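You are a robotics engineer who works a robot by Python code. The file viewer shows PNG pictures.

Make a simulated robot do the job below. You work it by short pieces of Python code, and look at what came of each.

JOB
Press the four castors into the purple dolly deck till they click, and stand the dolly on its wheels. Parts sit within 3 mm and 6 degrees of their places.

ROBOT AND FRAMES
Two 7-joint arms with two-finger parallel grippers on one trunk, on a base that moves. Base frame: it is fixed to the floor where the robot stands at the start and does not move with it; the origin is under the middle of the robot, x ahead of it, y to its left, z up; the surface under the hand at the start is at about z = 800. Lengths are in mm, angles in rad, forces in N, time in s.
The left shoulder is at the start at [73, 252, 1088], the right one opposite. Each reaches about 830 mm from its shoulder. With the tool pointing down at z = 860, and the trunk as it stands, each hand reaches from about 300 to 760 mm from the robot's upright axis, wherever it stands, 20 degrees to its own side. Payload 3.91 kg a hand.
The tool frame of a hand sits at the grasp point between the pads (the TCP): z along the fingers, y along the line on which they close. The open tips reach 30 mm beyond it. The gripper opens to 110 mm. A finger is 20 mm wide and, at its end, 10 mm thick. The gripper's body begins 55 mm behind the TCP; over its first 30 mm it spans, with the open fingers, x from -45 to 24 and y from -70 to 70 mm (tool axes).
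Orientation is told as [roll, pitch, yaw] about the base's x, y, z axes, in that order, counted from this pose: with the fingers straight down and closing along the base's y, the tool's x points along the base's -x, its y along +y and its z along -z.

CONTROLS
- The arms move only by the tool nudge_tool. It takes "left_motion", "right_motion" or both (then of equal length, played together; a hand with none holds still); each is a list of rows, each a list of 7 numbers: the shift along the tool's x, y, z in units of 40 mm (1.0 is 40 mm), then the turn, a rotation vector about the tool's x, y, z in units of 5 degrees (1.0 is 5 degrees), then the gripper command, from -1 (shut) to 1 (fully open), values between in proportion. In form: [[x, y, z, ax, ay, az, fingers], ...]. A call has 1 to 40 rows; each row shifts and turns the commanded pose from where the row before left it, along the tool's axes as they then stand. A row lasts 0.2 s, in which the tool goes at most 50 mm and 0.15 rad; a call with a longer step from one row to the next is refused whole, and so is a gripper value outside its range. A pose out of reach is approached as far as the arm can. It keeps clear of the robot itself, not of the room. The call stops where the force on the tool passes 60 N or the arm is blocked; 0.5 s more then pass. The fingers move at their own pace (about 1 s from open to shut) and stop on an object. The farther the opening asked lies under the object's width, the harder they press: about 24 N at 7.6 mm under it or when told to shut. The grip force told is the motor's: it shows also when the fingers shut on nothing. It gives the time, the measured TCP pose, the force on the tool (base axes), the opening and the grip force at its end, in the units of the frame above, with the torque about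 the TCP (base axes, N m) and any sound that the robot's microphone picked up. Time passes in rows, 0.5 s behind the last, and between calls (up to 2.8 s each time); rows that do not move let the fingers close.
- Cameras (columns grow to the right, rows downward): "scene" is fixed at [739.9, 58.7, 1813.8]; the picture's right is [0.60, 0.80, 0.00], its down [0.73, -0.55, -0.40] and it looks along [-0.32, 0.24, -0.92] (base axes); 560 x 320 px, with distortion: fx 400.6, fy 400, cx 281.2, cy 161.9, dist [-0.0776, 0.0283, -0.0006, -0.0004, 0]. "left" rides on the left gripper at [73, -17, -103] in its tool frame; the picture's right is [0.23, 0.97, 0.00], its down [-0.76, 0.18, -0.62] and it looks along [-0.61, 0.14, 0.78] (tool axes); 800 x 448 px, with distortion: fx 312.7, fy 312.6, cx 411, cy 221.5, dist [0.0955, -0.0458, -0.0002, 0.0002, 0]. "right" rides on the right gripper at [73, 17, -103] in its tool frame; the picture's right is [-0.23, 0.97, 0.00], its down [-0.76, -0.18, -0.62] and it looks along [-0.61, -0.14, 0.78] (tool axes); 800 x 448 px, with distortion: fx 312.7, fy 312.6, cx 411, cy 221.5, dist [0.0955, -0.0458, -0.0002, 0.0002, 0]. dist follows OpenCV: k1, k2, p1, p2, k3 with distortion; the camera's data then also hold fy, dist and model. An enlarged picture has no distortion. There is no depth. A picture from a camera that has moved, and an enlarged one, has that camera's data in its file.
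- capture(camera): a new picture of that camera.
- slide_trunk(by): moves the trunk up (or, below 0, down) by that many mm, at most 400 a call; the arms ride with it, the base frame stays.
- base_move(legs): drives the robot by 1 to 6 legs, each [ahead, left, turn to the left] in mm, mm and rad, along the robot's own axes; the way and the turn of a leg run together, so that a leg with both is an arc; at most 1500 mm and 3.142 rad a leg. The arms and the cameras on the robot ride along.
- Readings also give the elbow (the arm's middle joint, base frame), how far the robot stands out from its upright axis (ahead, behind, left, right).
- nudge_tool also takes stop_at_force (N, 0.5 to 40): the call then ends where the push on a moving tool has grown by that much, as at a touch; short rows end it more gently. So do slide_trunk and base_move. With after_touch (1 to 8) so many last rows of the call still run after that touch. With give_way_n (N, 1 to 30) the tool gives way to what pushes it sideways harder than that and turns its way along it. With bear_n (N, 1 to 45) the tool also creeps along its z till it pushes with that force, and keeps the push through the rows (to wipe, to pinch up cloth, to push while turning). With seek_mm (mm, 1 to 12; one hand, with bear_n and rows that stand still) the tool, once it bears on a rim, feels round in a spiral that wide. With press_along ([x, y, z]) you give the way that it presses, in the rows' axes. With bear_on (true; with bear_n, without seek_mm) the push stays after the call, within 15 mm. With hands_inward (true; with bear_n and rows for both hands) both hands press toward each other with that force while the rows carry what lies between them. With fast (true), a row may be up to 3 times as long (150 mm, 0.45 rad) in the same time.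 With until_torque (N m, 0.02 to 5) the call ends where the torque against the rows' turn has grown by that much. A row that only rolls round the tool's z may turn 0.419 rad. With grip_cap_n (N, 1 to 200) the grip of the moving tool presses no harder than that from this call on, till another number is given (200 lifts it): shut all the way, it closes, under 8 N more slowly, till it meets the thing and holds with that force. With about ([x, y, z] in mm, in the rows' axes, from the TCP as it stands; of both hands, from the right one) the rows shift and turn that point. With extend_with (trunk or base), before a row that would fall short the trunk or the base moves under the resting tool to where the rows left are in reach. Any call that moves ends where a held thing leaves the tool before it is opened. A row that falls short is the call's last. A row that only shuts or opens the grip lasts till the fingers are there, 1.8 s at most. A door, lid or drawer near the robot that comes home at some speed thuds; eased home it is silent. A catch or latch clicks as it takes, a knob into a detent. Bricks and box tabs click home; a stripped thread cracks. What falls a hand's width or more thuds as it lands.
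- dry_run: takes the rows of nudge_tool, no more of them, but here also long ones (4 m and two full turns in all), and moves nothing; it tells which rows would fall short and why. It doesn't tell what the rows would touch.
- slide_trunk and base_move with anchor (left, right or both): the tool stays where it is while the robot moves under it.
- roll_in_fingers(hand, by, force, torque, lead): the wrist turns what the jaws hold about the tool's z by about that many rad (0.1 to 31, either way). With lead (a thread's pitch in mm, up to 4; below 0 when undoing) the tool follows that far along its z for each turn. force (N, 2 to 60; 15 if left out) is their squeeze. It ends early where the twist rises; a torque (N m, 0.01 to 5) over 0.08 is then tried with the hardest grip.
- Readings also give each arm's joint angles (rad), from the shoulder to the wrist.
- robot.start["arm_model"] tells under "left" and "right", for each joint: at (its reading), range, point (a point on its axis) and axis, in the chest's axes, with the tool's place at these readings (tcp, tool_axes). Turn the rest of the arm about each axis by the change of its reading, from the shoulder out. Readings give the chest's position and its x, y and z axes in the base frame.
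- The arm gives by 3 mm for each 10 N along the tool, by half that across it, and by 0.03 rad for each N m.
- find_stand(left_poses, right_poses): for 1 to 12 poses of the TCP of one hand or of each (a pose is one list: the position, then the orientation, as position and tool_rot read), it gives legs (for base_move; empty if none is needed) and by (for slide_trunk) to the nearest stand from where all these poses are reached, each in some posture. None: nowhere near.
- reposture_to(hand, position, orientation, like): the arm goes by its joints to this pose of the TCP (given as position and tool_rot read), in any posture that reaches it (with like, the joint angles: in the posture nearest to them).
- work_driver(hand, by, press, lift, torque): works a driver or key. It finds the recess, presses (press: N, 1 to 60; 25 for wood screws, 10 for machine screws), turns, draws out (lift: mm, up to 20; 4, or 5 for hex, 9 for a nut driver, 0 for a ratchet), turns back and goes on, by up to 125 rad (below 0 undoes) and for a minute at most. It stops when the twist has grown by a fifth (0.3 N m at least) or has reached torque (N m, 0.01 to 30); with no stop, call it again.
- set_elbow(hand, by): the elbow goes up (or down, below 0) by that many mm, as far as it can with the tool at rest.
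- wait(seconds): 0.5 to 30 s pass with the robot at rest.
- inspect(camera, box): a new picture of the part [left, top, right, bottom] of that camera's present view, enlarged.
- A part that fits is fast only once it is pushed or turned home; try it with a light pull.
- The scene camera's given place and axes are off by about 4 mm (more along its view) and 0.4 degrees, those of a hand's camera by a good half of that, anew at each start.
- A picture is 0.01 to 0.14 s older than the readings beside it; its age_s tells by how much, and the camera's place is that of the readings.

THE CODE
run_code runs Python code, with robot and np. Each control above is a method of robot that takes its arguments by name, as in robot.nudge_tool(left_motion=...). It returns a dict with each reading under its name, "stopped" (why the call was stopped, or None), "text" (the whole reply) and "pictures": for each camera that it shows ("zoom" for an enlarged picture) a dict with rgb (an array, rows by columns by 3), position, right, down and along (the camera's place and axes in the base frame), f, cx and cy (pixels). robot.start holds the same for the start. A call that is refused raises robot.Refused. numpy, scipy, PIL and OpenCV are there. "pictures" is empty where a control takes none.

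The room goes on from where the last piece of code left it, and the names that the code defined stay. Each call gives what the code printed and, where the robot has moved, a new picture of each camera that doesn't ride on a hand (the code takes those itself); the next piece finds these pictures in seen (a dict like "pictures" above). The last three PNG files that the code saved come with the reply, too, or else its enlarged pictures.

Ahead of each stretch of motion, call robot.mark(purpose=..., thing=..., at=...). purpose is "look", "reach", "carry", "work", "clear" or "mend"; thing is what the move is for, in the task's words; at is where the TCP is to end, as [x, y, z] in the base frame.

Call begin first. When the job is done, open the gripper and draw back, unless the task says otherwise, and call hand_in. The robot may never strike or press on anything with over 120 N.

Request:
begin()

```text
The code runs in /workdir/runs/start0.
time_s: 0.0
left_position: [416.4, 461.2, 1102.3]
left_tool_rot: [0.0, -0.001, 0.001]
left_ft_force: [-0.2, 0.6, 0.3]
left_torque: [0.0, -0.03, -0.01]
left_gripper_width: 109.6
left_gripper_force: 0.1
left_joint angles: [0.363, 2.005, 0.452, 1.777, 2.049, -1.717, 0.38]
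left_elbow: [126.6, 551.4, 1232.8]
right_position: [498.4, 0.0, 1103.4]
right_tool_rot: [0.0, 0.0, 0.001]
right_ft_force: [0.2, -0.1, -0.3]
right_torque: [0.02, 0.0, 0.0]
right_gripper_width: 110.1
right_gripper_force: 0.1
right_joint angles: [2.365, 0.131, -1.29, 1.358, -1.372, 1.925, -1.843]
right_elbow: [392.0, -268.5, 1181.2]
trunk travel left (down, up): [-352.0, 163.0]
robot x, y, heading: [0.7, 0.6, 0.002]
stands out: [544.0, 306.0, 624.0, 338.0]
chest position: [56.4, 0.2, 1097.9]
chest axes: [[0.8604, 0.0, -0.5096], [0.0, 1.0, 0.0], [0.5096, 0.0, 0.8604]]
at 0 s; pictures: scene
```

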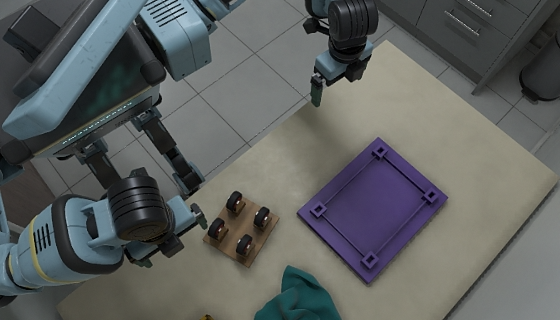

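```python
from PIL import Image
import json
def save(p,name): Image.fromarray(np.asarray(p['rgb']).astype(np.uint8)).save(name)
print(robot.start.keys())
print(robot.start['arm_model'])
z1=robot.inspect(camera='scene',box=[285,125,460,295])['pictures']['zoom']
z2=robot.inspect(camera='scene',box=[190,175,295,280])['pictures']['zoom']
print({k:(v if k!='rgb' else v.shape) for k,v in z1.items()})
print({k:(v if k!='rgb' else v.shape) for k,v in z2.items()})
save(z1,'z1.png');save(z2,'z2.png')
```

```text
dict_keys(['stopped', 'text', 'time_s', 'left_position', 'left_tool_rot', 'left_ft_force', 'left_torque', 'left_gripper_width', 'left_gripper_force', 'left_joint angles', 'left_elbow', 'right_position', 'right_tool_rot', 'right_ft_force', 'right_torque', 'right_gripper_width', 'right_gripper_force', 'right_joint angles', 'right_elbow', 'trunk travel left (down, up)', 'robot x, y, heading', 'stands out', 'chest position', 'chest axes', 'pictures', 'arm_model'])
{'left': {'at': [0.3625, 2.00591, 0.45256, 1.77744, 2.04867, -1.71758, 0.37961], 'range': [[-1.15192, 2.96706], [-0.40143, 2.56563], [-2.56563, 2.56563], [0.03491, 2.51327], [-2.86234, 2.86234], [-2.00713, 2.00713], [-3.00197, 3.00197]], 'point': [[20.0, 182.0, 0.0], [20.0, 252.0, 0.0], [5.1, 342.5, 39.3], [-8.7, 548.3, 151.8], [61.6, 537.7, 226.1], [211.2, 461.2, 350.2], [239.2, 461.2, 302.9]], 'axis': [[0.0, -1.0, 0.0], [0.935, 0.0, 0.3547], [0.1495, -0.9068, -0.3941], [0.698, 0.3791, -0.6075], [-0.7161, 0.3664, -0.5941], [-0.3187, -0.9289, -0.1888], [-0.5097, -0.0001, 0.8604]], 'slides': [False, False, False, False, False, False, False], 'tcp': [308.0, 461.2, 186.7], 'tool_axes': [[-0.8604, -0.0002, -0.5097], [-0.0002, 1.0, -0.0001], [0.5097, 0.0001, -0.8604]]}, 'right': {'at': [2.36544, 0.13055, -1.28962, 1.35752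, -1.37253, 1.92562, -1.84237], 'range': [[-1.15192, 2.96706], [-0.40143, 2.56563], [-2.56563, 2.56563], [0.03491, 2.51327], [-2.86234, 2.86234], [-2.00713, 2.00713], [-3.00197, 3.00197]], 'point': [[20.0, -182.0, 0.0], [20.0, -252.0, 0.0], [89.3, -265.0, 70.6], [247.8, -266.8, 244.0], [272.7, -187.8, 304.9], [280.9, 0.9, 394.1], [309.0, 0.9, 346.8]], 'axis': [[0.0, -1.0, 0.0], [0.7136, 0.0, -0.7005], [0.6945, -0.1302, 0.7076], [-0.7109, -0.2752, 0.6472], [0.039, 0.9034, 0.427], [-0.8285, 0.2681, -0.4916], [0.5103, -0.0001, -0.86]], 'slides': [False, False, False, False, False, False, False], 'tcp': [377.8, 0.9, 230.7], 'tool_axes': [[-0.86, -0.0001, -0.5103], [0.0, 1.0, -0.0001], [0.5103, -0.0001, -0.86]]}}
{'position': array([ 739.9,   58.7, 1813.8]), 'right': array([0.5977, 0.8017, 0.    ]), 'down': array([ 0.7347, -0.5477, -0.4003]), 'along': array([-0.3209,  0.2392, -0.9164]), 'f': 732.8, 'cx': 109.0, 'cy': 68.4, 'age_s': 0.033, 'rgb': (318, 560, 3)}
{'position': array([ 739.9,   58.7, 1813.8]), 'right': array([0.5977, 0.8017, 0.    ]), 'down': array([ 0.7347, -0.5477, -0.4003]), 'along': array([-0.3209,  0.2392, -0.9164]), 'f': 1197.2, 'cx': 396.7, 'cy': -39.2, 'age_s': 0.033, 'rgb': (318, 560, 3)}
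at 0 s; pictures: z1.png, z2.png
```

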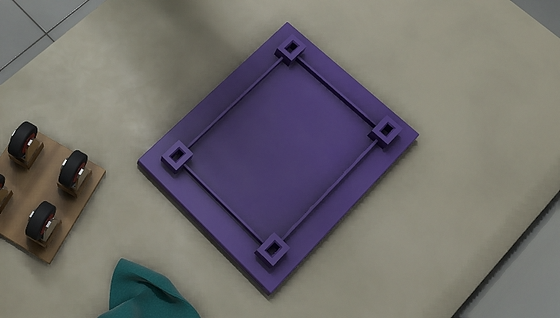

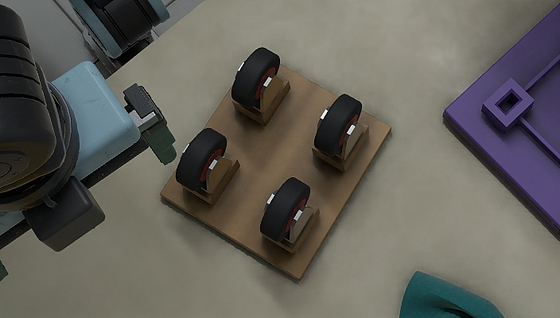

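```python
l0=robot.capture(camera='left')['pictures']['left']
r0=robot.capture(camera='right')['pictures']['right']
save(l0,'l0.png');save(r0,'r0.png')
print({k:(v if k!='rgb' else v.shape) for k,v in l0.items()})
print({k:(v if k!='rgb' else v.shape) for k,v in r0.items()})
```

```text
{'position': array([ 343. ,  444.1, 1204.1]), 'right': array([-0.2273,  0.9738, -0.001 ]), 'down': array([0.7608, 0.1782, 0.6241]), 'along': array([ 0.6079,  0.1411, -0.7814]), 'f': 312.7, 'cx': 411.0, 'cy': 221.5, 'fy': 312.6, 'dist': array([ 0.0955, -0.0458, -0.0002,  0.0002,  0.    ]), 'model': 'radial', 'age_s': 0.02, 'rgb': (448, 800, 3)}
{'position': array([ 424.8,   19.5, 1206.5]), 'right': array([0.2268, 0.974 , 0.0014]), 'down': array([ 0.7604, -0.1779,  0.6245]), 'along': array([ 0.6086, -0.1405, -0.781 ]), 'f': 312.7, 'cx': 411.0, 'cy': 221.5, 'fy': 312.6, 'dist': array([ 0.0955, -0.0458, -0.0002,  0.0002,  0.    ]), 'model': 'radial', 'age_s': 0.027, 'rgb': (448, 800, 3)}
at 0 s; pictures: l0.png, r0.png
```

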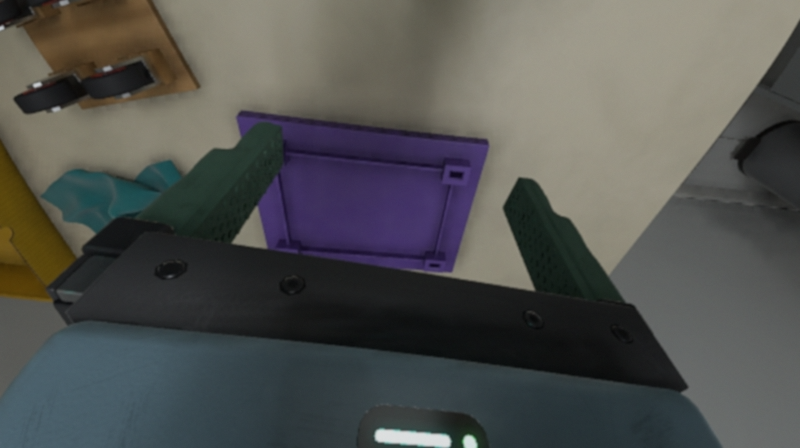

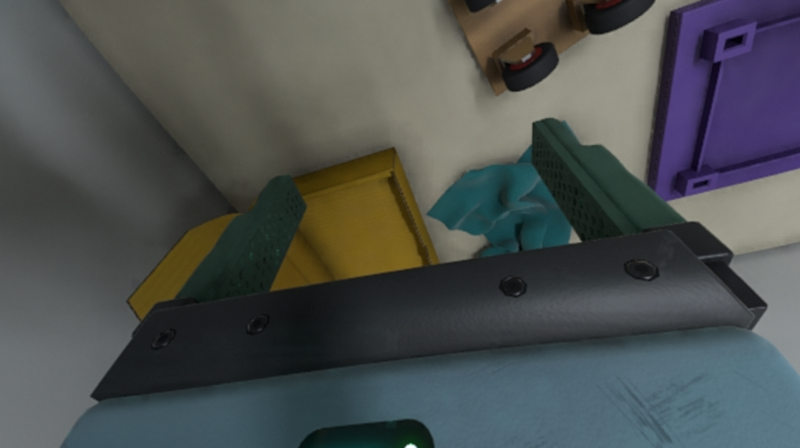

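```python
def zoom(cam,box,name=None):
    p=robot.inspect(camera=cam,box=box)['pictures']['zoom']
    if name: save(p,name)
    return p
za=zoom('scene',[200,182,290,272],'za.png')
zb=zoom('left',[0,0,210,120],'zb.png')
zc=zoom('right',[450,0,670,120],'zc.png')
print(za['rgb'].shape, zb['rgb'].shape)
```

```text
(318, 560, 3) (448, 800, 3)
at 0 s; pictures: za.png, zb.png, zc.png
```

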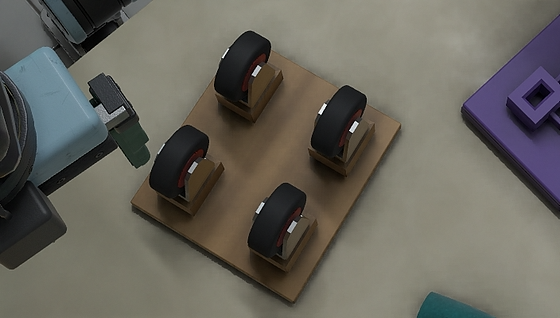

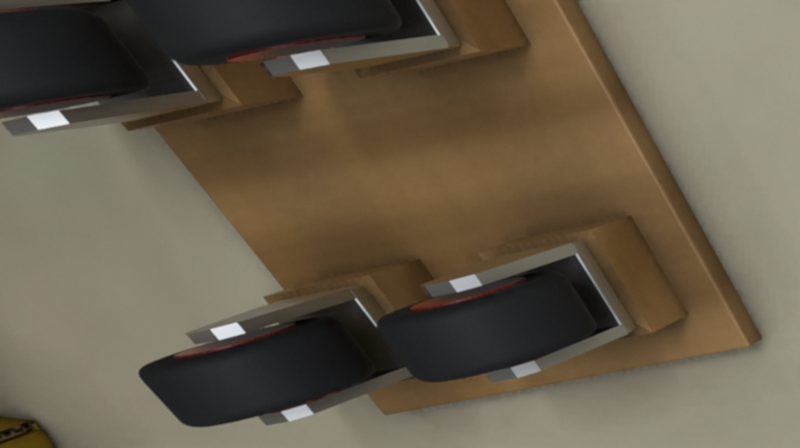

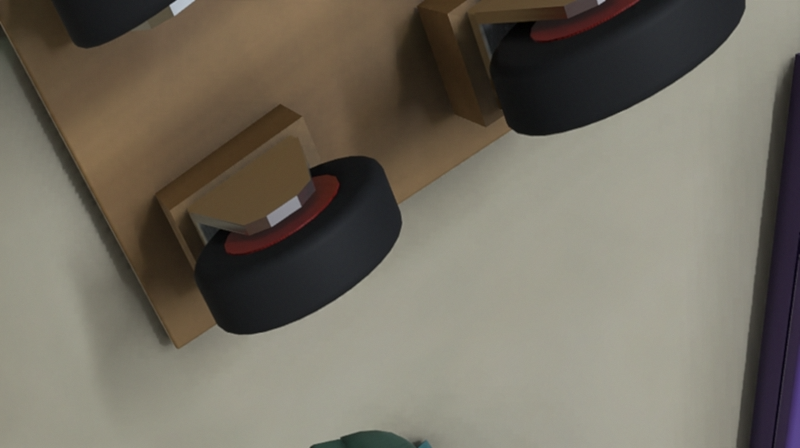

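```python
import cv2
def ray(p,u,v):
    if 'dist' in p and p.get('dist') is not None:
        K=np.array([[p['f'],0,p['cx']],[0,p.get('fy',p['f']),p['cy']],[0,0,1.]])
        x,y=cv2.undistortPoints(np.array([[[u,v]]],float),K,np.array(p['dist'],float))[0,0]
    else:
        x=(u-p['cx'])/p['f']; y=(v-p['cy'])/p['f']
    d=np.array(p['along'])+x*np.array(p['right'])+y*np.array(p['down'])
    return np.array(p['position'],float), d/np.linalg.norm(d)
def onz(p,u,v,z):
    o,d=ray(p,u,v); return o+d*(z-o[2])/d[2]
def proj(p,X):
    X=np.atleast_2d(np.array(X,float))-np.array(p['position'])
    c=np.stack([X@np.array(p['right']),X@np.array(p['down']),X@np.array(p['along'])],1)
    if 'dist' in p and p.get('dist') is not None:
        K=np.array([[p['f'],0,p['cx']],[0,p.get('fy',p['f']),p['cy']],[0,0,1.]])
        return cv2.projectPoints(c,np.zeros(3),np.zeros(3),K,np.array(p['dist'],float))[0][:,0]
    return np.stack([p['cx']+p['f']*c[:,0]/c[:,2],p['cy']+p['f']*c[:,1]/c[:,2]],1)
def tri(obs):
    A=np.zeros((3,3));b=np.zeros(3);rs=[]
    for p,u,v in obs:
        o,d=ray(p,u,v);M=np.eye(3)-np.outer(d,d);A+=M;b+=M@o;rs.append((o,M))
    X=np.linalg.solve(A,b)
    return X,[round(float(np.linalg.norm(M@(X-o))),1) for o,M in rs]
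def big(p,name,s=2):
    im=Image.fromarray(np.asarray(p['rgb']).astype(np.uint8)); im.resize((im.width*s,im.height*s),Image.BICUBIC).save(name)
np.set_printoptions(precision=1,suppress=True)
zd=zoom('left',[225,100,500,280],'zd.png')
ze=zoom('right',[630,0,800,110],'ze.png')
zf=zoom('scene',[292,132,454,290]);big(zf,'zf.png')
```

```text
at 0 s; pictures: zd.png, ze.png, zf.png
```

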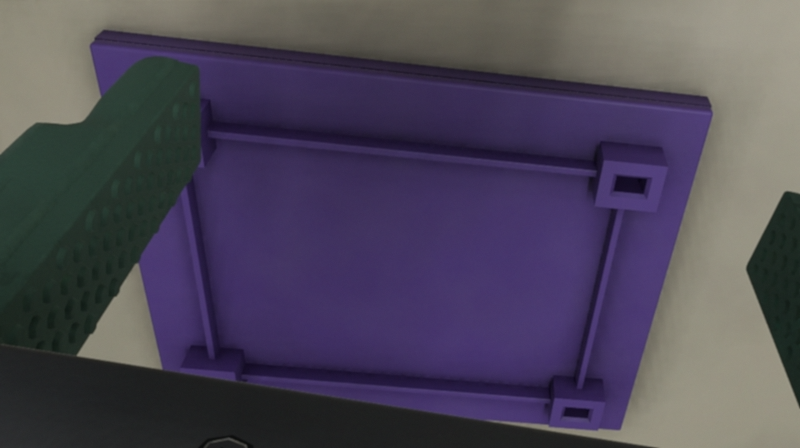

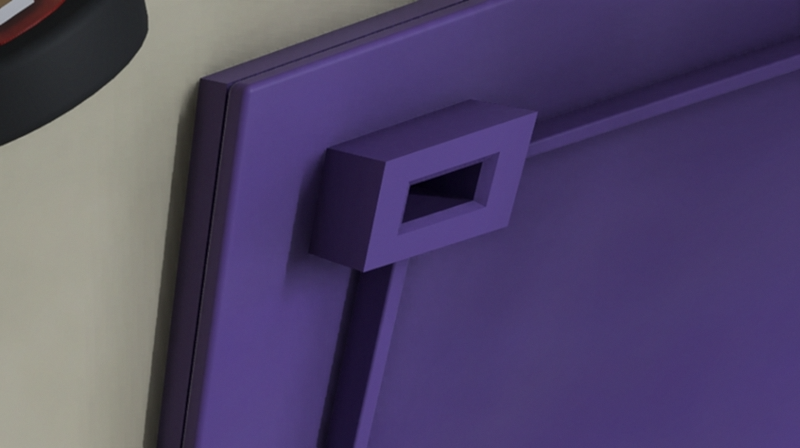

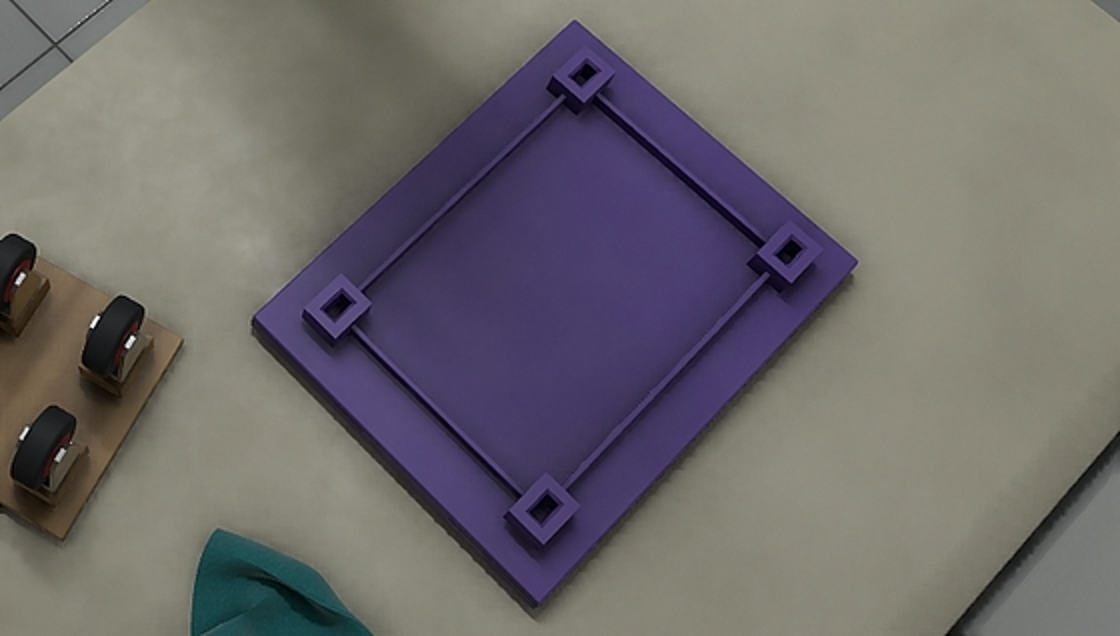

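```python
h=lambda u,v:((u-0.5)/2,(v-0.5)/2)
print('socket near-right',tri([(zf,*h(338,304)),(ze,447,193)]))
print('socket near-left',tri([(zf,*h(585,73)),(zd,631,186)]))
print('socket far-left',tri([(zf,*h(790,250)),(zd,577,414)]))
print('corner near-right',tri([(zf,*h(253,317)),(ze,243,88),(zd,92,45)]))
print('corner near-left',tri([(zf,*h(576,19)),(zd,712,112)]))
print('corner far-left',tri([(zf,*h(858,262)),(zd,621,429)]))
print('corner near-right bottom',tri([(ze,201,78),(zd,103,31)]))
for n,uv in dict(nr=(338,304),nl=(585,73),fl=(790,250),fr=(544,507)).items(): print(n,onz(zf,*h(*uv),830))
for n,uv in dict(nr=(253,317),nl=(576,19),fl=(858,262),fr=(537,603)).items(): print(n,onz(zf,*h(*uv),815))
print('board corner',tri([(za,402,123),(zb,760,340)]), tri([(za,294,298),(zc,177,348)]))
zg=zoom('scene',[198,185,291,238]);big(zg,'zg.png')
zh=zoom('scene',[198,215,291,268]);big(zh,'zh.png')
zi=zoom('left',[420,135,500,200],'zi.png')
```

```text
socket near-right (array([558.7, 310.4, 850. ]), [2.1, 2.1])
socket near-left (array([532.9, 548. , 845.3]), [1.4, 1.4])
socket far-left (array([705.8, 568.4, 844.5]), [0.9, 0.9])
corner near-right (array([528.9, 270.3, 822.2]), [4.0, 2.5, 2.6])
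corner near-left (array([493.2, 581.8, 823.7]), [0.9, 0.9])
corner far-left (array([737.7, 611.4, 820.5]), [1.2, 1.2])
corner near-right bottom (array([527.9, 271.6, 806.7]), [1.1, 1.1])
nr [556.5 314.  830. ]
nl [529.4 554.2 830. ]
fl [705.2 575.  830. ]
fr [733.1 334.2 830. ]
nr [527.3 267.7 815. ]
nl [490.9 585.4 815. ]
fl [737.6 613.1 815. ]
fr [773.5 296.4 815. ]
board corner (array([511.5, 226.5, 805.4]), [2.1, 2.1]) (array([567.2,  90.3, 814.3]), [2.4, 2.4])
at 0 s; pictures: zg.png, zh.png, zi.png
```

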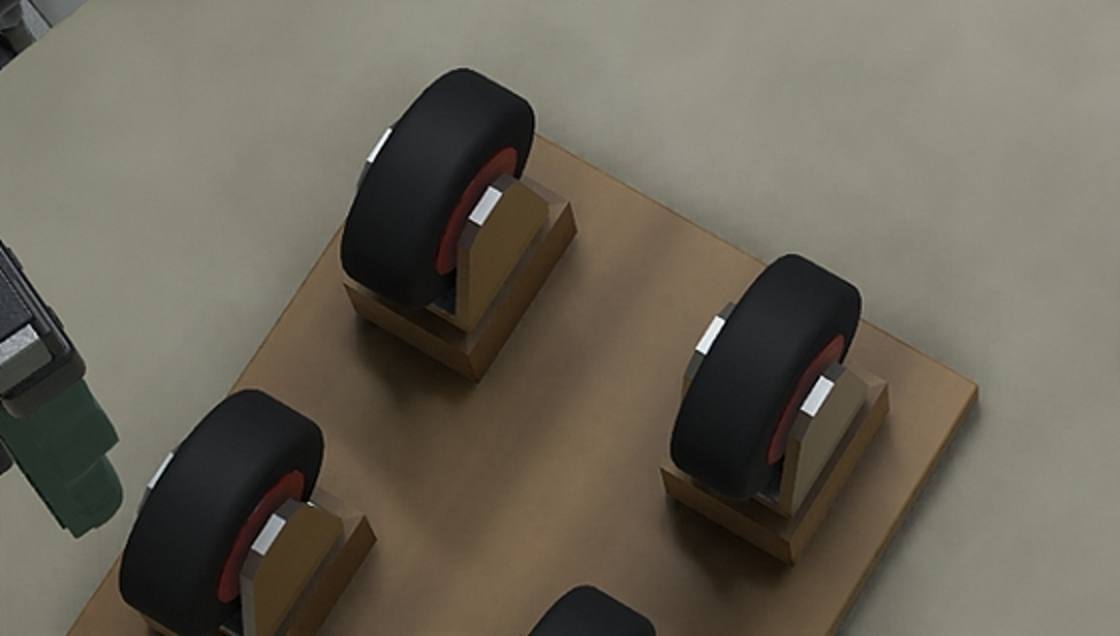

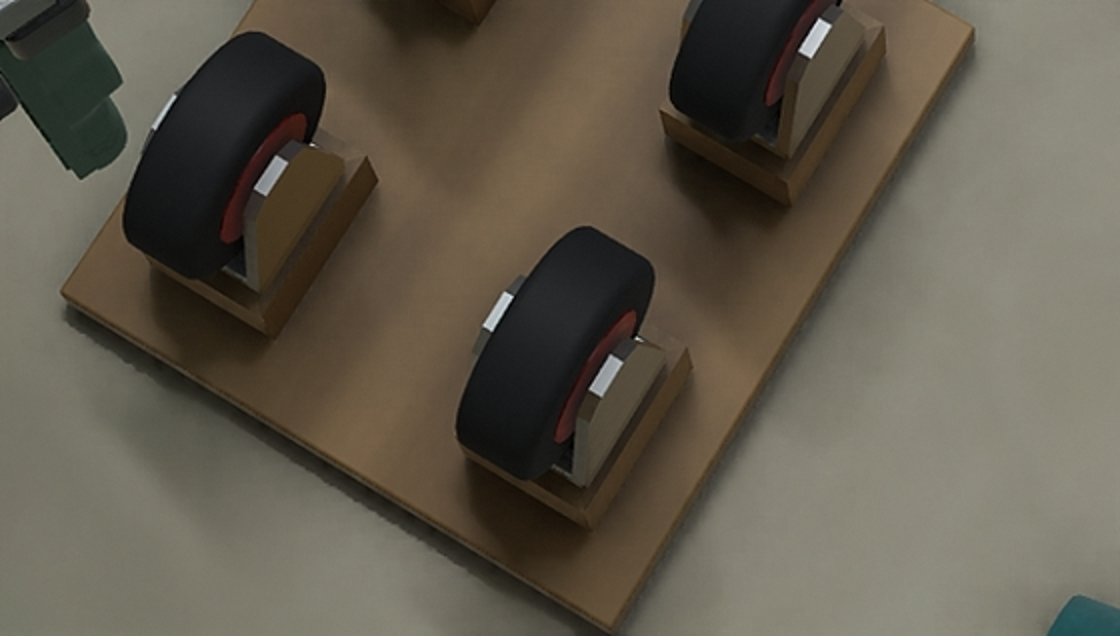

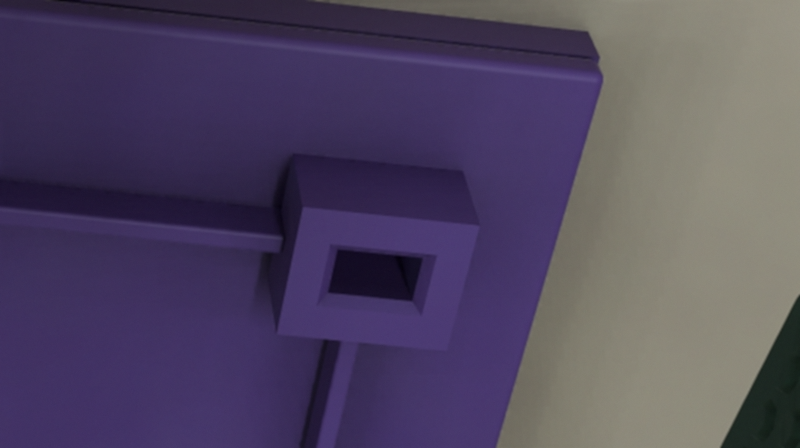

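```python
F={}
F['A+']=[(zg,*h(486,206)),(zb,310,60)]
F['C+']=[(zg,*h(268,534)),(zb,48,120)]
F['B+']=[(zg,*h(818,396)),(zb,525,369)]
F['B-']=[(zg,*h(710,335)),(zb,466,284)]
F['D+']=[(zh,*h(607,376)),(zb,297,413)]
F['D-']=[(zh,*h(498,312)),(zb,228,331),(zc,284,212)]
for k,o in F.items(): print(k,tri(o))
s0=robot.start['pictures']['scene']
for uv in [(386,40),(557,176),(445,319),(57,309),(200,187),(300,108)]: print(uv,onz(s0,*uv,800))
print('cloth',[onz(s0,*uv,805) for uv in [(287,265),(320,282),(340,318),(255,315)]])
print('board',[onz(za,*uv,808) for uv in [(402,123),(294,298),(131,203)]])
zj=zoom('right',[540,0,670,60],'zj.png')
zk=zoom('right',[640,140,760,210],'zk.png')
zl=zoom('right',[470,20,590,100],'zl.png')
```

```text
A+ (array([435.1, 156.4, 868.5]), [2.9, 2.9])
C+ (array([466.3,  82.2, 869.4]), [2.8, 2.8])
B+ (array([509.2, 188.2, 869.5]), [3.1, 3.1])
B- (array([486. , 178.2, 869.3]), [3.5, 3.5])
D+ (array([540.6, 113.9, 870. ]), [3.0, 3.0])
D- (array([516.9, 106.9, 873.1]), [5.3, 2.5, 3.5])
(386, 40) [242.4 851.8 800. ]
(557, 176) [883.3 918.7 800. ]
(445, 319) [951.8 392.4 800. ]
(57, 309) [ 372.7 -350.7  800. ]
(200, 187) [313.4 103.6 800. ]
(300, 108) [279.1 471.1 800. ]
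cloth [array([619.5, 166.4, 805. ]), array([700.9, 206.2, 805. ]), array([795.1, 191.8, 805. ]), array([668.5,  34.2, 805. ])]
board [array([510.5, 224.7, 808. ]), array([566.8,  88.1, 808. ]), array([441.1,  32.1, 808. ])]
at 0 s; pictures: zj.png, zk.png, zl.png
```

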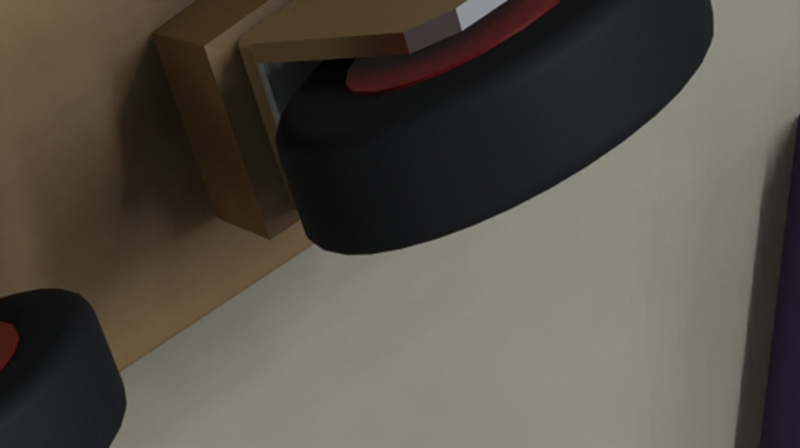

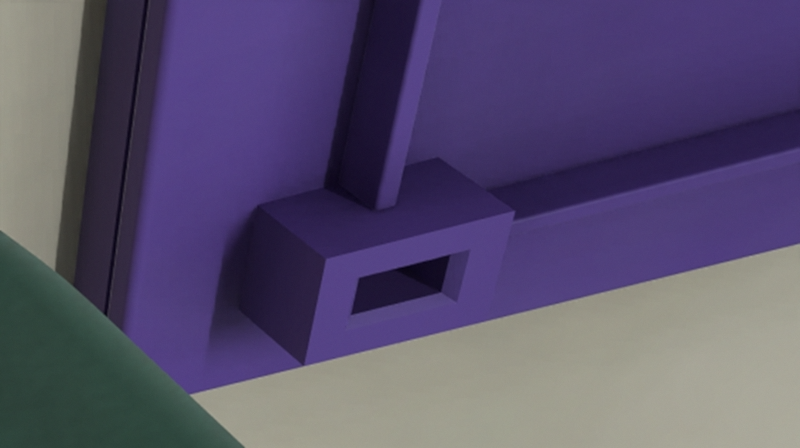

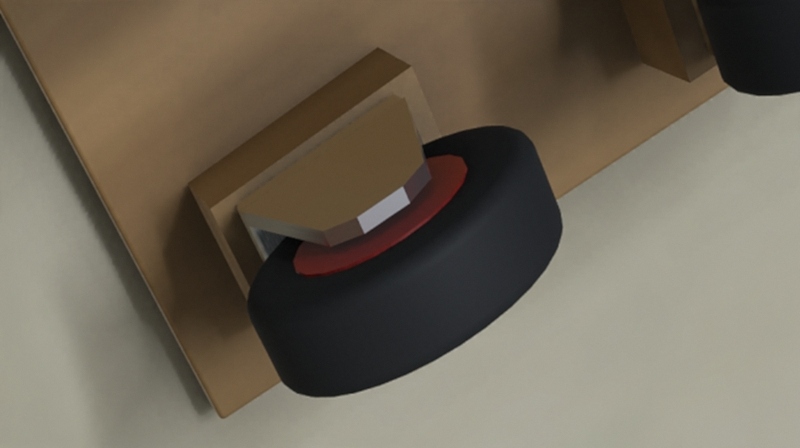

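```python
zs={}
for n,(u,v) in dict(nr=(318,209),nl=(381,151),fl=(429,195),fr=(369,260)).items():
    zs[n]=zoom('scene',[u-46,v-26,u+47,v+27])
def bright(p,g=1.8): return np.clip(np.asarray(p['rgb']).astype(float)*g,0,255).astype(np.uint8)
tiles=[np.asarray(Image.fromarray(bright(zs[n])[79:239,200:360]).resize((480,480),Image.BICUBIC)) for n in ['nr','nl','fr','fl']]
Image.fromarray(np.vstack([np.hstack(tiles[:2]),np.hstack(tiles[2:])])).save('socks.png')
```

```text
at 0 s; pictures: socks.png
```

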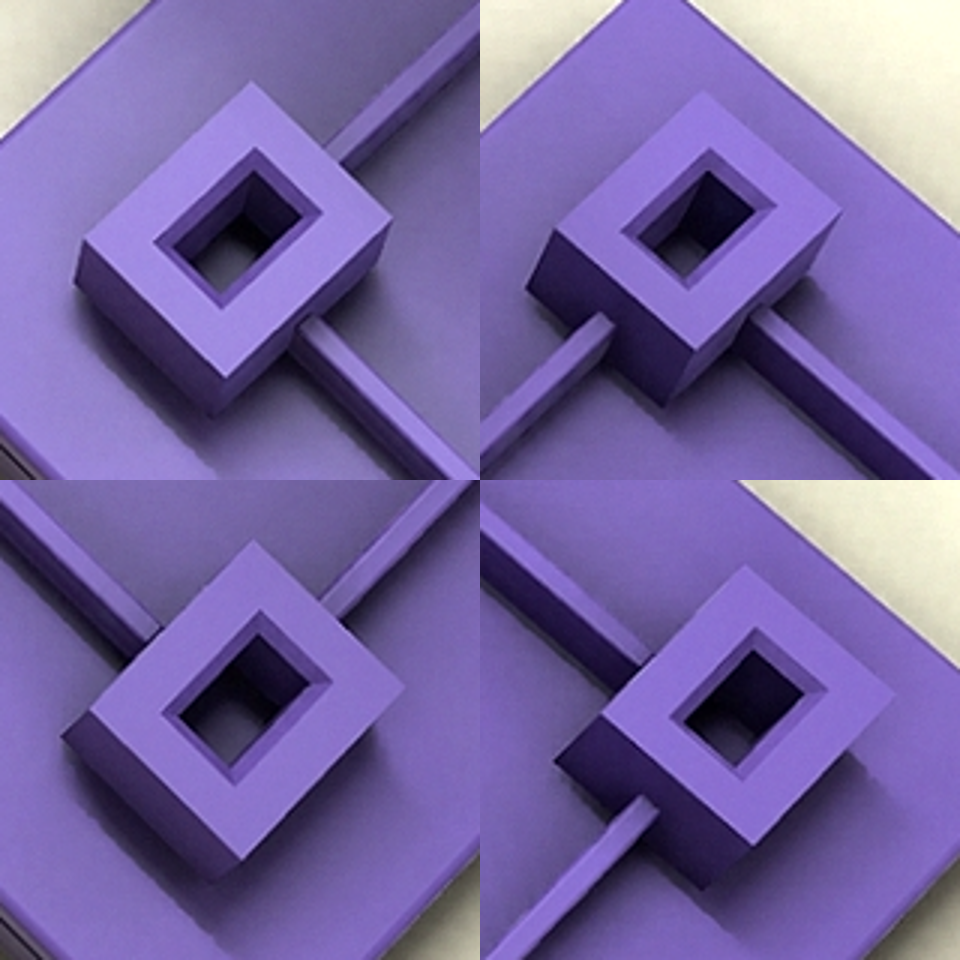

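```python
from scipy.optimize import least_squares
from scipy.spatial.transform import Rotation as Rot
# observations: (camname, picture, u, v, sigma_px, key)
OBS=[]
def t3(n,u,v):
    u%=480; v%=480
    return (u+0.5)/3-0.5+200,(v+0.5)/3-0.5+79
SG=dict(nr=(-1,-1),nl=(-1,1),fr=(1,-1),fl=(1,1))
CN=[(-1,-1),(-1,1),(1,1),(1,-1)]
dat=dict(nr=([(84,239),(251,80),(392,217),(224,378)],[(73,283),None,None,(212,417)],[(153,243),(255,146),(324,212),(221,310)]),
nl=([(554,228),(704,89),(842,211),(693,351)],[(525,289),None,None,(664,408)],[(619,231),(709,147),(777,206),(686,291)]),
fr=([(91,709),(252,540),(405,686),(242,860)],[(62,737),None,None,(211,886)],[(161,713),(259,609),(333,681),(234,785)]),
fl=([(602,713),(746,564),(895,694),(752,845)],[(554,762),None,None,(703,890)],[(669,717),(756,627),(828,690),(742,781)]))
def addsock(cam,p,n,top=(),bot=(),ch=(),sig=1.0,tf=None,L=None):
    L=OBS if L is None else L
    for kind,pts in (('top',top),('bot',bot),('ch',ch)):
        for c,uv in zip(CN,pts):
            if uv is None: continue
            if tf: uv=tf(*uv)
            L.append((cam,p,uv[0],uv[1],sig,(kind,n,c)))
for n,(a,b,c) in dat.items(): addsock('scene',zs[n],n,a,b,c,0.6,lambda u,v:t3(n,u,v))
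addsock('right',ze,'nr',[(386,162),(538,111),(507,226),(363,272)],[(328,149),(474,99),None,(309,252)],[(409,183),(499,152),(487,207),(398,236)],1.5)
addsock('right',zk,'fr',[(326,259),(514,212),None,(305,365)],[(258,207),(438,157),None,(240,310)],[],1.5)
addsock('left',zi,'nl',[(303,207),(479,225),(446,350),(277,333)],[(294,154),(463,171)],[(331,244),(437,255),(423,314),(318,304)],1.5)
OBS.append(('left',zd,577,414,1.5,('cen','fl',(0,0))))
for c,uv in zip(CN,[(253,317),(576,19),(858,262),(537,603)]): OBS.append(('scene',zf,*h(*uv),1.5,('deck','',c)))
for c,uv in zip(CN,[(92,45),(712,112),(621,429)]): OBS.append(('left',zd,*uv,2.5,('deck','',c)))
OBS.append(('right',ze,243,88,4,('deck','',(-1,-1))))
OBS.append(('right',ze,201,78,2,('deckb','',(-1,-1))))
OBS.append(('left',zd,103,31,2,('deckb','',(-1,-1))))
OBS.append(('left',zi,588,32,2,('deckb','',(-1,1))))
cn={id(zg):'scene',id(zh):'scene',id(zb):'left',id(zc):'right'}
for k,o in F.items():
    for p,u,v in o: OBS.append((cn[id(p)],p,u,v,1.0,('facet',k[0],(1 if k[1]=='+' else -1,0))))
OBS+= [('scene',zg,*h(977,385),1,('board','',(1,1))),('scene',zh,*h(62,292),1,('board','',(-1,-1))),('scene',zh,*h(615,627),1,('board','',(1,-1))),('left',zb,759,340,2,('board','',(1,1))),('left',zb,387,414,2,('board','',(1,-1))),('right',zl,224,417,3,('board','',(1,-1)))]
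# holder top corners
for nme,p,pts in [('A',zg,[(344,282),None,(570,202),(470,351)]),('B',zg,[(662,468),None,(887,384),(790,537)]),('C',zh,[None,None,(368,156),(264,317)]),('D',zh,[None,None,(687,347),(586,511)])]:
    for c,uv in zip(CN,pts):
        if uv: OBS.append(('scene',p,*h(*uv),1,('hold',nme,c)))
OBS+=[('right',zl,211,208,2,('hold','D',(-1,-1))),('right',zl,411,67,2,('hold','D',(-1,1))),('right',zj,205,46,2,('hold','B',(-1,-1))),('right',zj,270,238,2,('hold','B',(1,-1)))]
P0=dict(dx=632,dy=440,dyaw=0.115,a=87,b=119,bw=16,bl=19,zt=842,zb=820,cw=8,cl=11.5,W=123,L=158,W2=123,L2=158,z0=800,
 Ax=423,Ay=151,Bx=498,By=183,Cx=455,Cy=77,Dx=529,Dy=109,byaw=0.4,fz=869,fw=13,bx=476,by=130,BW=68,BL=74,bz=808,hw=18,hl=22,hz=828)
for c in ['scene','left','right']:
    for i in range(6): P0[c+str(i)]=0.
def R2(a): return np.array([[np.cos(a),-np.sin(a)],[np.sin(a),np.cos(a)]])
def point(P,key):
    kind,n,c=key
    if kind in('top','bot','ch','cen'):
        s=SG[n]; w,l=(P['cw'],P['cl']) if kind=='ch' else (P['bw'],P['bl'])
        xy=np.array([P['dx'],P['dy']])+R2(P['dyaw'])@[s[0]*P['a']+c[0]*w,s[1]*P['b']+c[1]*l]
        return np.r_[xy,P['zb'] if kind=='bot' else P['zt']]
    if kind=='deck': return np.r_[np.array([P['dx'],P['dy']])+R2(P['dyaw'])@[c[0]*P['W'],c[1]*P['L']],P['zb']-0.5]
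    if kind=='deckb': return np.r_[np.array([P['dx'],P['dy']])+R2(P['dyaw'])@[c[0]*P['W2'],c[1]*P['L2']],P['z0']]
    if kind=='facet': return np.r_[np.array([P[n+'x'],P[n+'y']])+R2(P['byaw'])@[c[0]*P['fw'],c[1]*P.get('fl',4)],P['fz']]
    if kind=='hold': return np.r_[np.array([P[n+'x'],P[n+'y']])+R2(P['byaw'])@[c[0]*P['hw'],c[1]*P['hl']],P['hz']]
    if kind=='board': return np.r_[np.array([P['bx'],P['by']])+R2(P['byaw'])@[c[0]*P['BW'],c[1]*P['BL']],P['bz']]
def corr(p,cam,P):
    M=np.stack([p['right'],p['down'],p['along']],1).astype(float)
    e=np.array([P[cam+str(i)] for i in range(6)])
    M2=M@Rot.from_rotvec(e[3:]).as_matrix()
    q=dict(p); q['position']=np.array(p['position'])+M@e[:3]; q['right'],q['down'],q['along']=M2.T
    return q
def fit(P0,OBS,extra=None,verbose=True):
    keys=list(P0)
    def res(x):
        P=dict(zip(keys,x)); r=[]; cache={}
        for cam,p,u,v,s,key in OBS:
            if id(p) not in cache: cache[id(p)]=corr(p,cam,P)
            r+=list((proj(cache[id(p)],point(P,key))[0]-[u,v])/s)
        for c,st,sr in(('scene',3,0.3),('left',1.5,0.15),('right',1.5,0.15)):
            r+=[P[c+str(i)]/(st*(1.6 if i==2 else 1)) for i in range(3)]+[P[c+str(i)]/np.radians(sr) for i in range(3,6)]
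        r.append((P['z0']-800)/5)
        if extra: r+=extra(P)
        return np.array(r)
    s=least_squares(res,np.array([P0[k] for k in keys],float),loss='soft_l1',x_scale='jac')
    P=dict(zip(keys,s.x)); sd=np.sqrt(np.diag(np.linalg.pinv(s.jac.T@s.jac)))
    if verbose:
        print('; '.join(f'{k}={P[k]:.4g}±{e:.2g}' for k,e in zip(keys,sd)))
        r=s.fun[:2*len(OBS)].reshape(-1,2); print('rms',np.sqrt((r**2).mean()))
        for o,e in zip(OBS,r):
            if np.abs(e).max()>2.5: print(o[0],o[5],e)
    return P
P=fit(P0,OBS)
for n in SG: print(n,point(P,('cen',n,(0,0))))
```

```text
dx=634±2.4; dy=444.3±1.9; dyaw=0.1123±0.0023; a=87.52±0.43; b=119.1±0.6; bw=13.85±0.086; bl=16.88±0.1; zt=843.8±3; zb=822.3±3; cw=6.689±0.069; cl=10.26±0.083; W=123.6±0.92; L=158.9±1; W2=124.7±0.77; L2=159±0.9; z0=802.7±3.1; Ax=422.9±2; Ay=156.5±1.4; Bx=496.9±2; By=187.4±1.5; Cx=453.9±2; Cy=82.66±1.6; Dx=527.8±2.1; Dy=113.8±1.5; byaw=0.3985±0.0037; fz=874.7±2.9; fw=12.39±0.14; bx=475.8±2; by=134.7±1.5; BW=69.23±0.49; BL=74.1±0.45; bz=811.4±3.2; hw=15.79±0.18; hl=19.75±0.17; hz=831.4±3; scene0=5.583±2.8; scene1=1.679±2.4; scene2=2.533±3.8; scene3=0.00492±0.0018; scene4=0.0002215±0.0021; scene5=0.004261±0.0023; left0=0.1894±1.4; left1=0.995±1.6; left2=-5.831±2.5; left3=0.0006022±0.0022; left4=0.00492±0.0032; left5=0.0004458±0.0019; right0=-0.8273±1.6; right1=-1.486±1.7; right2=1.57±2.4; right3=-0.001839±0.0017; right4=0.001012±0.0023; right5=0.001599±0.0023
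rms 0.7260409404600824
scene ('facet', 'D', (-1, 0)) [2.5 0.8]
left ('board', '', (1, -1)) [ 4.3 -1.1]
nr [560.4 316.1 843.8]
nl [533.7 552.9 843.8]
fr [734.4 335.7 843.8]
fl [707.6 572.5 843.8]
at 0 s; pictures: none, as the robot has not moved
```

```python
zm=zoom('scene',[0,20,320,260]);big(zm,'zm.png')
yd=P['dyaw']; yb=P['byaw']
def S(n,z=875): return list(point(P,('cen',n,(0,0)))[:2])+[z]
def Cp(n,z=866): return [P[n+'x'],P[n+'y'],z]
hp=np.pi/2
def fs(**k):
    r=robot.find_stand(**k); print(r['text'] if isinstance(r,dict) else r)
fs(left_poses=[S(n)+[0,0,yd-hp] for n in SG]+[Cp(n)+[0,0,yb-hp] for n in 'ABCD'])
fs(left_poses=[S(n)+[0,0,yd-hp] for n in ['nl','fl']]+[Cp(n)+[0,0,yb-hp] for n in 'AB'],right_poses=[S(n)+[0,0,yd+hp] for n in ['nr','fr']]+[Cp(n)+[0,0,yb+hp] for n in 'CD'])
fs(right_poses=[S(n)+[0,0,yd+hp] for n in SG]+[Cp(n)+[0,0,yb+hp] for n in 'ABCD'])
```

```text
legs: [[150.0, 150.0, 0.0]]
by: 0.0
legs: None
by: None
legs: [[75.0, 525.0, 0.0], [0.0, 0.0, 0.262]]
by: 0.0
at 0 s; pictures: scene, zm.png
```

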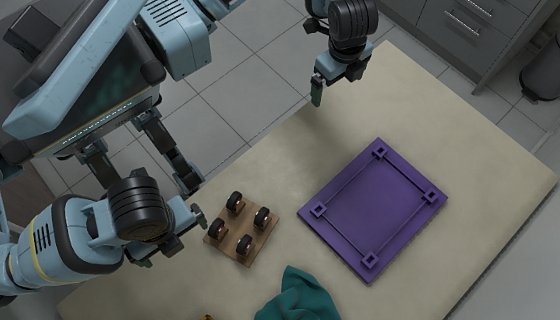

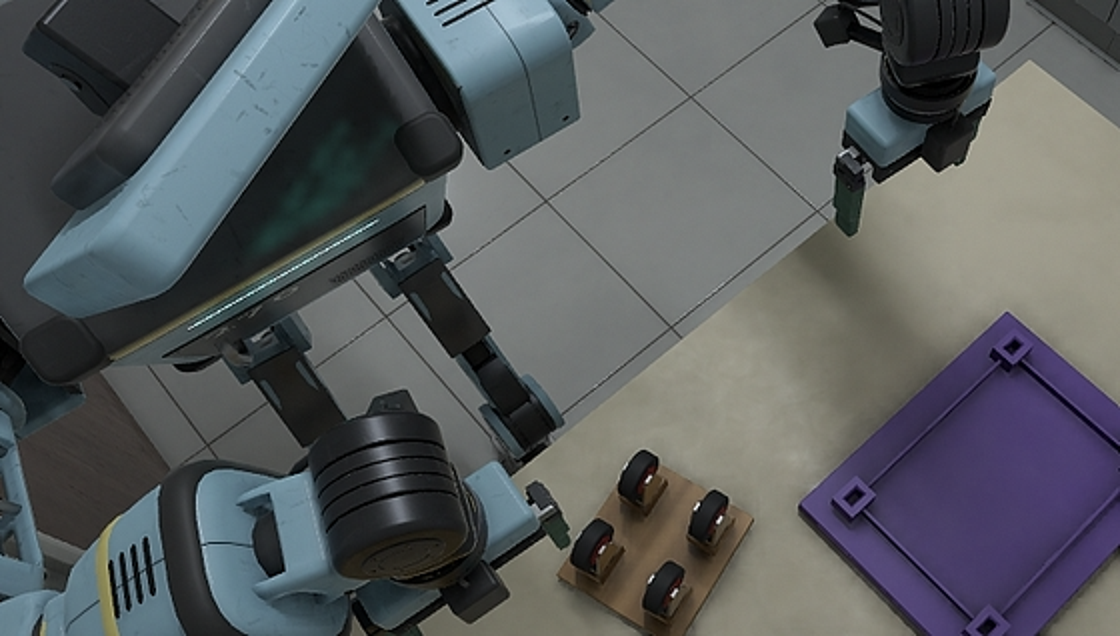

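```python
def sym(p,a,b):
    o1,d1=ray(p,*a);o2,d2=ray(p,*b);m=np.array([1,-1,1]);o2=o2*m;d2=d2*m
    t=np.linalg.lstsq(np.stack([d1,-d2],1),o2-o1,rcond=None)[0]
    return o1+t[0]*d1,o2+t[1]*d2
print('pads',sym(zm,h(428,143),h(62,348)))
print('led',sym(zm,h(380,220),h(188,329)))
print('hip',sym(zm,h(403,258),h(262,342)))
print('thigh end',sym(zm,h(455,357),h(345,420)))
for y in (80,100,120,140):
    o,d=ray(zm,*h(540,440)); print(y,o+d*(y-o[1])/d[1])
for z in (800,600,400,200,0): print(z,onz(zm,*h(540,440),z),onz(zm,*h(403,258),z),onz(zm,*h(262,342),z))
print(robot.dry_run(left_motion=[[0,0,1,0,0,0,1]])['text'])
```

```text
pads (array([ 246.7,  134.1, 1217.7]), array([ 246.6,  134.1, 1217.7]))
led (array([ 225.4,   78.7, 1142.3]), array([ 224.8,   78.7, 1142.8]))
hip (array([ 51.7,  84.6, 839.3]), array([ 52.5,  84.6, 838.7]))
thigh end (array([110. ,  72. , 697.4]), array([105.4,  71.7, 700. ]))
80 [ 479.8   80.  1206.7]
100 [235.6 100.  636.7]
120 [ -8.6 120.   66.7]
140 [-252.8  140.  -503.3]
800 [305.6  94.3 800. ] [ 23.9  85.6 800. ] [ 25.2 -90.2 800. ]
600 [219.9 101.3 600. ] [-117.3   90.9  600. ] [-115.8 -119.6  600. ]
400 [134.2 108.3 400. ] [-258.6   96.2  400. ] [-256.7 -149.   400. ]
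200 [ 48.5 115.3 200. ] [-399.8  101.5  200. ] [-397.7 -178.4  200. ]
0 [-37.2 122.3   0. ] [-541.   106.8    0. ] [-538.7 -207.8    0. ]
every row is in reach
at 0 s; pictures: scene
```

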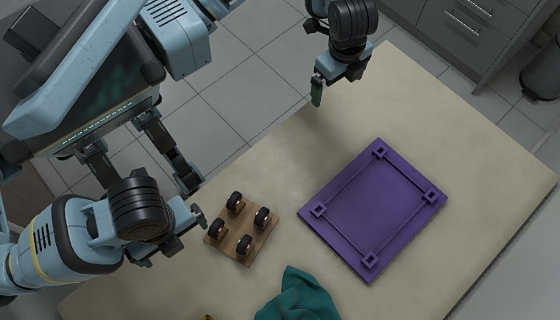

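```python
AM=robot.start['arm_model']
def fk(hand,q,full=False):
    m=AM[hand]; Rr=np.eye(3); t=np.zeros(3); pts=[]; axs=[]
    for i in range(7):
        a=np.array(m['axis'][i]);a=a/np.linalg.norm(a); p=np.array(m['point'][i])
        pts.append(Rr@p+t); axs.append(Rr@a)
        Ri=Rot.from_rotvec(a*(q[i]-m['at'][i])).as_matrix()
        t=t+Rr@(p-Ri@p); Rr=Rr@Ri
    X=Rr@np.array(m['tcp'])+t; M=Rr@np.array(m['tool_axes']).T
    return (X,M,np.array(pts),np.array(axs)) if full else (X,M)
st=robot.start
CA=np.array(st['chest axes']).T; CP=np.array(st['chest position'])
for hd in ('left','right'):
    X,M=fk(hd,st[hd+'_joint angles']); print(CP+CA@X); print(np.round(CA@M,2).tolist()); print(np.round(CA@M.T,2).tolist())
for e in (0.035,0.2,0.4,0.6,0.8,1.0,1.5,2,2.5):
    q=np.array(AM['left']['at']);q[3]=e; X,M,pts,_=fk('left',q,True); print(e,np.linalg.norm(pts[5]-pts[1]),np.linalg.norm(X-pts[5]))
for x in (800,850,900,950,1000):
    print(x); fs(left_poses=[[x,400,880,0,0,-1.4],[x-250,400,880,0,0,-1.4]])
```

```text
[ 416.6  461.5 1101.5]
[[-1.0, -0.0, 0.0], [-0.0, 1.0, -0.0], [-0.0, -0.0, -1.0]]
[[-0.48, -0.0, -0.88], [-0.0, 1.0, -0.0], [0.88, -0.0, -0.48]]
[ 499.     1.1 1103.6]
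[[-1.0, -0.0, 0.0], [-0.0, 1.0, 0.0], [-0.0, 0.0, -1.0]]
[[-0.48, -0.0, -0.88], [-0.0, 1.0, -0.0], [0.88, 0.0, -0.48]]
0.035 641.012997031903 190.00655251859078
0.2 642.8585457311993 190.0065525185908
0.4 639.2430916454849 190.00655251859078
0.6 629.2507910578385 190.0065525185908
0.8 612.9819837699364 190.00655251859075
1.0 590.6001084921772 190.0065525185908
1.5 509.5233216830086 190.00655251859075
2 396.89970034146285 190.00655251859078
2.5 259.9008262999474 190.0065525185908
800
legs: [[150.0, 150.0, 0.0], [0.0, 0.0, -0.262]]
by: 0.0
850
legs: [[150.0, 150.0, 0.0], [0.0, 0.0, -0.524]]
by: 0.0
900
legs: [[150.0, 150.0, 0.0], [0.0, 0.0, -0.524]]
by: 0.0
950
legs: [[150.0, 225.0, 0.0], [0.0, 0.0, -1.047]]
by: 100.0
1000
legs: None
by: None
at 0 s; pictures: scene
```

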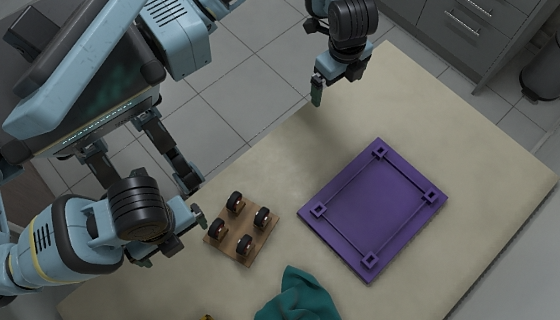

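```python
print('cabinet foot',[onz(s0,*uv,0) for uv in [(385,14),(430,60),(468,98)]])
R0=np.diag([-1.,1,-1])
def RM(rpy): return Rot.from_euler('xyz',rpy).as_matrix()@R0
def RPY(M): return Rot.from_matrix(M@R0).as_euler('xyz')
def Rz(a): return Rot.from_rotvec([0,0,a]).as_matrix()
def ik(hand,X,M,stand,q0,w=0.05):
    B=Rz(stand[2]); cp=np.r_[stand[:2],0]+B@CP; ca=B@CA
    Xc=ca.T@(np.array(X)-cp); Mc=ca.T@M
    rg=np.array(AM[hand]['range']); mid=rg.mean(1); hw=(rg[:,1]-rg[:,0])/2
    def res(q):
        x,m=fk(hand,q)
        return np.r_[(x-Xc)/2,Rot.from_matrix(Mc.T@m).as_rotvec()*100,(q-q0)*w*10,((q-mid)/hw)**3*w*10]
    s=least_squares(res,np.clip(q0,rg[:,0]+.01,rg[:,1]-.01),bounds=(rg[:,0],rg[:,1]))
    x,m,pts,_=fk(hand,s.x,True)
    return s.x,np.linalg.norm(x-Xc),cp+ca@pts[3],cp+ca@pts[5]
D=Rz(yd); ex,ey,ez=D.T
DC=np.array([P['dx'],P['dy'],P['z0']])
def Ry_(a): return Rot.from_rotvec(ey*a).as_matrix()
def test(stand):
    q=np.array(AM['right']['at'])
    seq=[('start',[498,0,1103],RM([0,0,0])),('m',[480,80,1020],RM([0,0,1]))]
    for c,n in zip('BADC',['fl','nl','nr','fr']):
        seq+=[(c+'up',Cp(c,950),RM([0,0,yb+hp])),(c,Cp(c,868),RM([0,0,yb+hp])),(n,S(n,882),RM([0,0,yd+hp]))]
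    piv=DC-ex*124.5
    for a in (30,60,75,90):
        Rr=Ry_(-np.radians(a)); seq.append((f't{a}',piv+Rr@(np.array(S('fr',882))-piv),Rr@RM([0,0,yd+hp])))
    for n,X,M in seq:
        q,e,el,wr=ik('right',X,M,stand,q); print('R',n,np.round(q,2).tolist(),round(e,1),el,wr)
    q=np.array(AM['left']['at'])
    ML=RM([0,0,yd-hp])
    seq=[('pre',piv-ex*10+ez*300,ML),('grip',piv-ex*10+ez*245,ML)]
    w0=DC+ex*40+ey*130
    for a in (17,40,65,90):
        Rr=Ry_(-np.radians(a)); seq.append((f'l{a}',w0+Rr@(ex*95+ez*218),Rr@ML))
    seq.append(('out',seq[-1][1]-ex*60,seq[-1][2]))
    for n,X,M in seq:
        q,e,el,wr=ik('left',X,M,stand,q); print('L',n,np.round(q,2).tolist(),round(e,1),el,wr)
test(np.array([70,530,0.11]))
```

```text
cabinet foot [array([-300. , 1610.7,    0. ]), array([ 103.2, 1583. ,    0. ]), array([ 406.6, 1569.1,    0. ])]
R start [0.81, 1.88, 0.04, 1.64, -1.24, 1.86, -2.95] 0.0 [ 206.4  -26.5 1195.2] [ 498.    0. 1293.]
R m [1.55, 1.51, -0.57, 2.19, -1.41, 2.01, -3.0] 55.3 [ 251.1  -36.5 1089.8] [ 465.   151.7 1208.7]
R Bup [2.11, 1.06, -1.41, 2.51, -1.55, 2.01, -3.0] 105.5 [ 387.4   33.4 1094.2] [ 418.4  338.7 1127.9]
R B [2.69, 0.9, -2.57, 2.51, -2.08, 1.31, -3.0] 82.7 [ 394.9   61.  1187.6] [ 414.1  314.7 1012.9]
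R fl [2.51, 0.09, -2.28, 1.55, -1.57, 0.84, -3.0] 43.3 [ 484.   314.5 1200.9] [ 590.2  556.  1040.6]
R Aup [2.91, 0.85, -2.57, 2.51, -1.66, 1.43, -3.0] 101.2 [ 374.7   69.  1236.7] [ 423.6  323.2 1068.5]
R A [2.61, 0.91, -2.57, 2.51, -1.97, 1.41, -3.0] 93.0 [ 399.7   59.2 1171.3] [408.1 312.3 994.9]
R nl [2.3, 0.3, -1.83, 1.9, -1.57, 1.33, -3.0] 16.3 [ 498.8  254.3 1141.8] [ 497.5  554.1 1068.3]
R Dup [2.9, 1.0, -2.57, 2.51, -1.98, 1.49, -3.0] 120.8 [ 353.6   35.7 1208.9] [ 425.6  299.7 1066. ]
R D [2.63, 1.03, -2.57, 2.43, -2.21, 1.42, -3.0] 109.0 [ 372.4   30.9 1158.5] [434.2 284.8 994.2]
R nr [2.81, 0.65, -2.57, 2.28, -1.79, 0.91, -3.0] 36.5 [ 416.2  125.5 1246.1] [ 484.3  351.2 1046.8]
R Cup [2.88, 1.03, -2.57, 2.51, -1.82, 1.62, -3.0] 123.9 [ 350.5   29.  1199. ] [ 425.2  294.2 1059.7]
R C [2.58, 1.08, -2.57, 2.51, -2.14, 1.57, -3.0] 118.3 [ 364.7   21.3 1142.9] [405.4 283.6 985.4]
R fr [2.65, 0.49, -2.57, 1.81, -1.89, 0.7, -3.0] 49.1 [ 455.4  175.6 1222.1] [ 601.9  360.7 1023.1]
R t30 [2.95, 0.65, -2.57, 2.11, -2.04, 0.81, -3.0] 21.5 [ 391.9  121.9 1275.5] [ 533.8  340.2 1109.6]
R t60 [2.97, 1.05, -2.36, 2.51, -2.41, 1.18, -3.0] 23.0 [ 336.9   26.9 1214.2] [ 422.8  310.3 1126.9]
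R t75 [2.97, 1.08, -2.36, 2.51, -2.5, 1.16, -3.0] 89.5 [ 330.8   19.3 1206. ] [ 423.4  302.7 1126. ]
R t90 [2.97, 1.35, -2.52, 2.51, -2.86, 0.85, -3.0] 149.5 [ 282.6  -22.7 1140. ] [ 423.2  245.7 1080.9]
L pre [-0.55, 2.57, 1.57, 2.08, 1.99, -1.0, -0.04] 146.7 [ 358.5  972.7 1224.8] [ 436.2  674.8 1248.2]
L grip [-0.69, 2.57, 1.57, 2.12, 1.85, -0.99, -0.0] 145.5 [ 375.   974.5 1186.8] [ 444.1  673.9 1199.6]
L l17 [-0.8, 2.57, 1.57, 1.78, 1.47, -1.15, -0.35] 92.6 [ 384.1  975.5 1155.6] [ 547.7  715.6 1187.2]
L l40 [-0.8, 2.57, 1.57, 2.13, 1.08, -1.27, -0.01] 65.2 [ 383.9  975.5 1156.7] [ 451.5  674.4 1164.9]
L l65 [-1.15, 2.57, 1.56, 2.5, 0.32, -1.58, 0.12] 68.9 [ 390.   976.2 1053.2] [ 346.   670.7 1060.3]
L l90 [-1.15, 2.57, 1.0, 2.51, -0.47, -1.58, 0.3] 95.6 [ 385.2  979.6 1037.8] [303.8 698.4 939.8]
L out [-1.15, 2.57, 0.86, 2.51, -0.68, -1.55, 0.35] 118.4 [ 383.1  981.6 1034.5] [287.9 713.7 914.1]
at 0 s; pictures: none, as the robot has not moved
```

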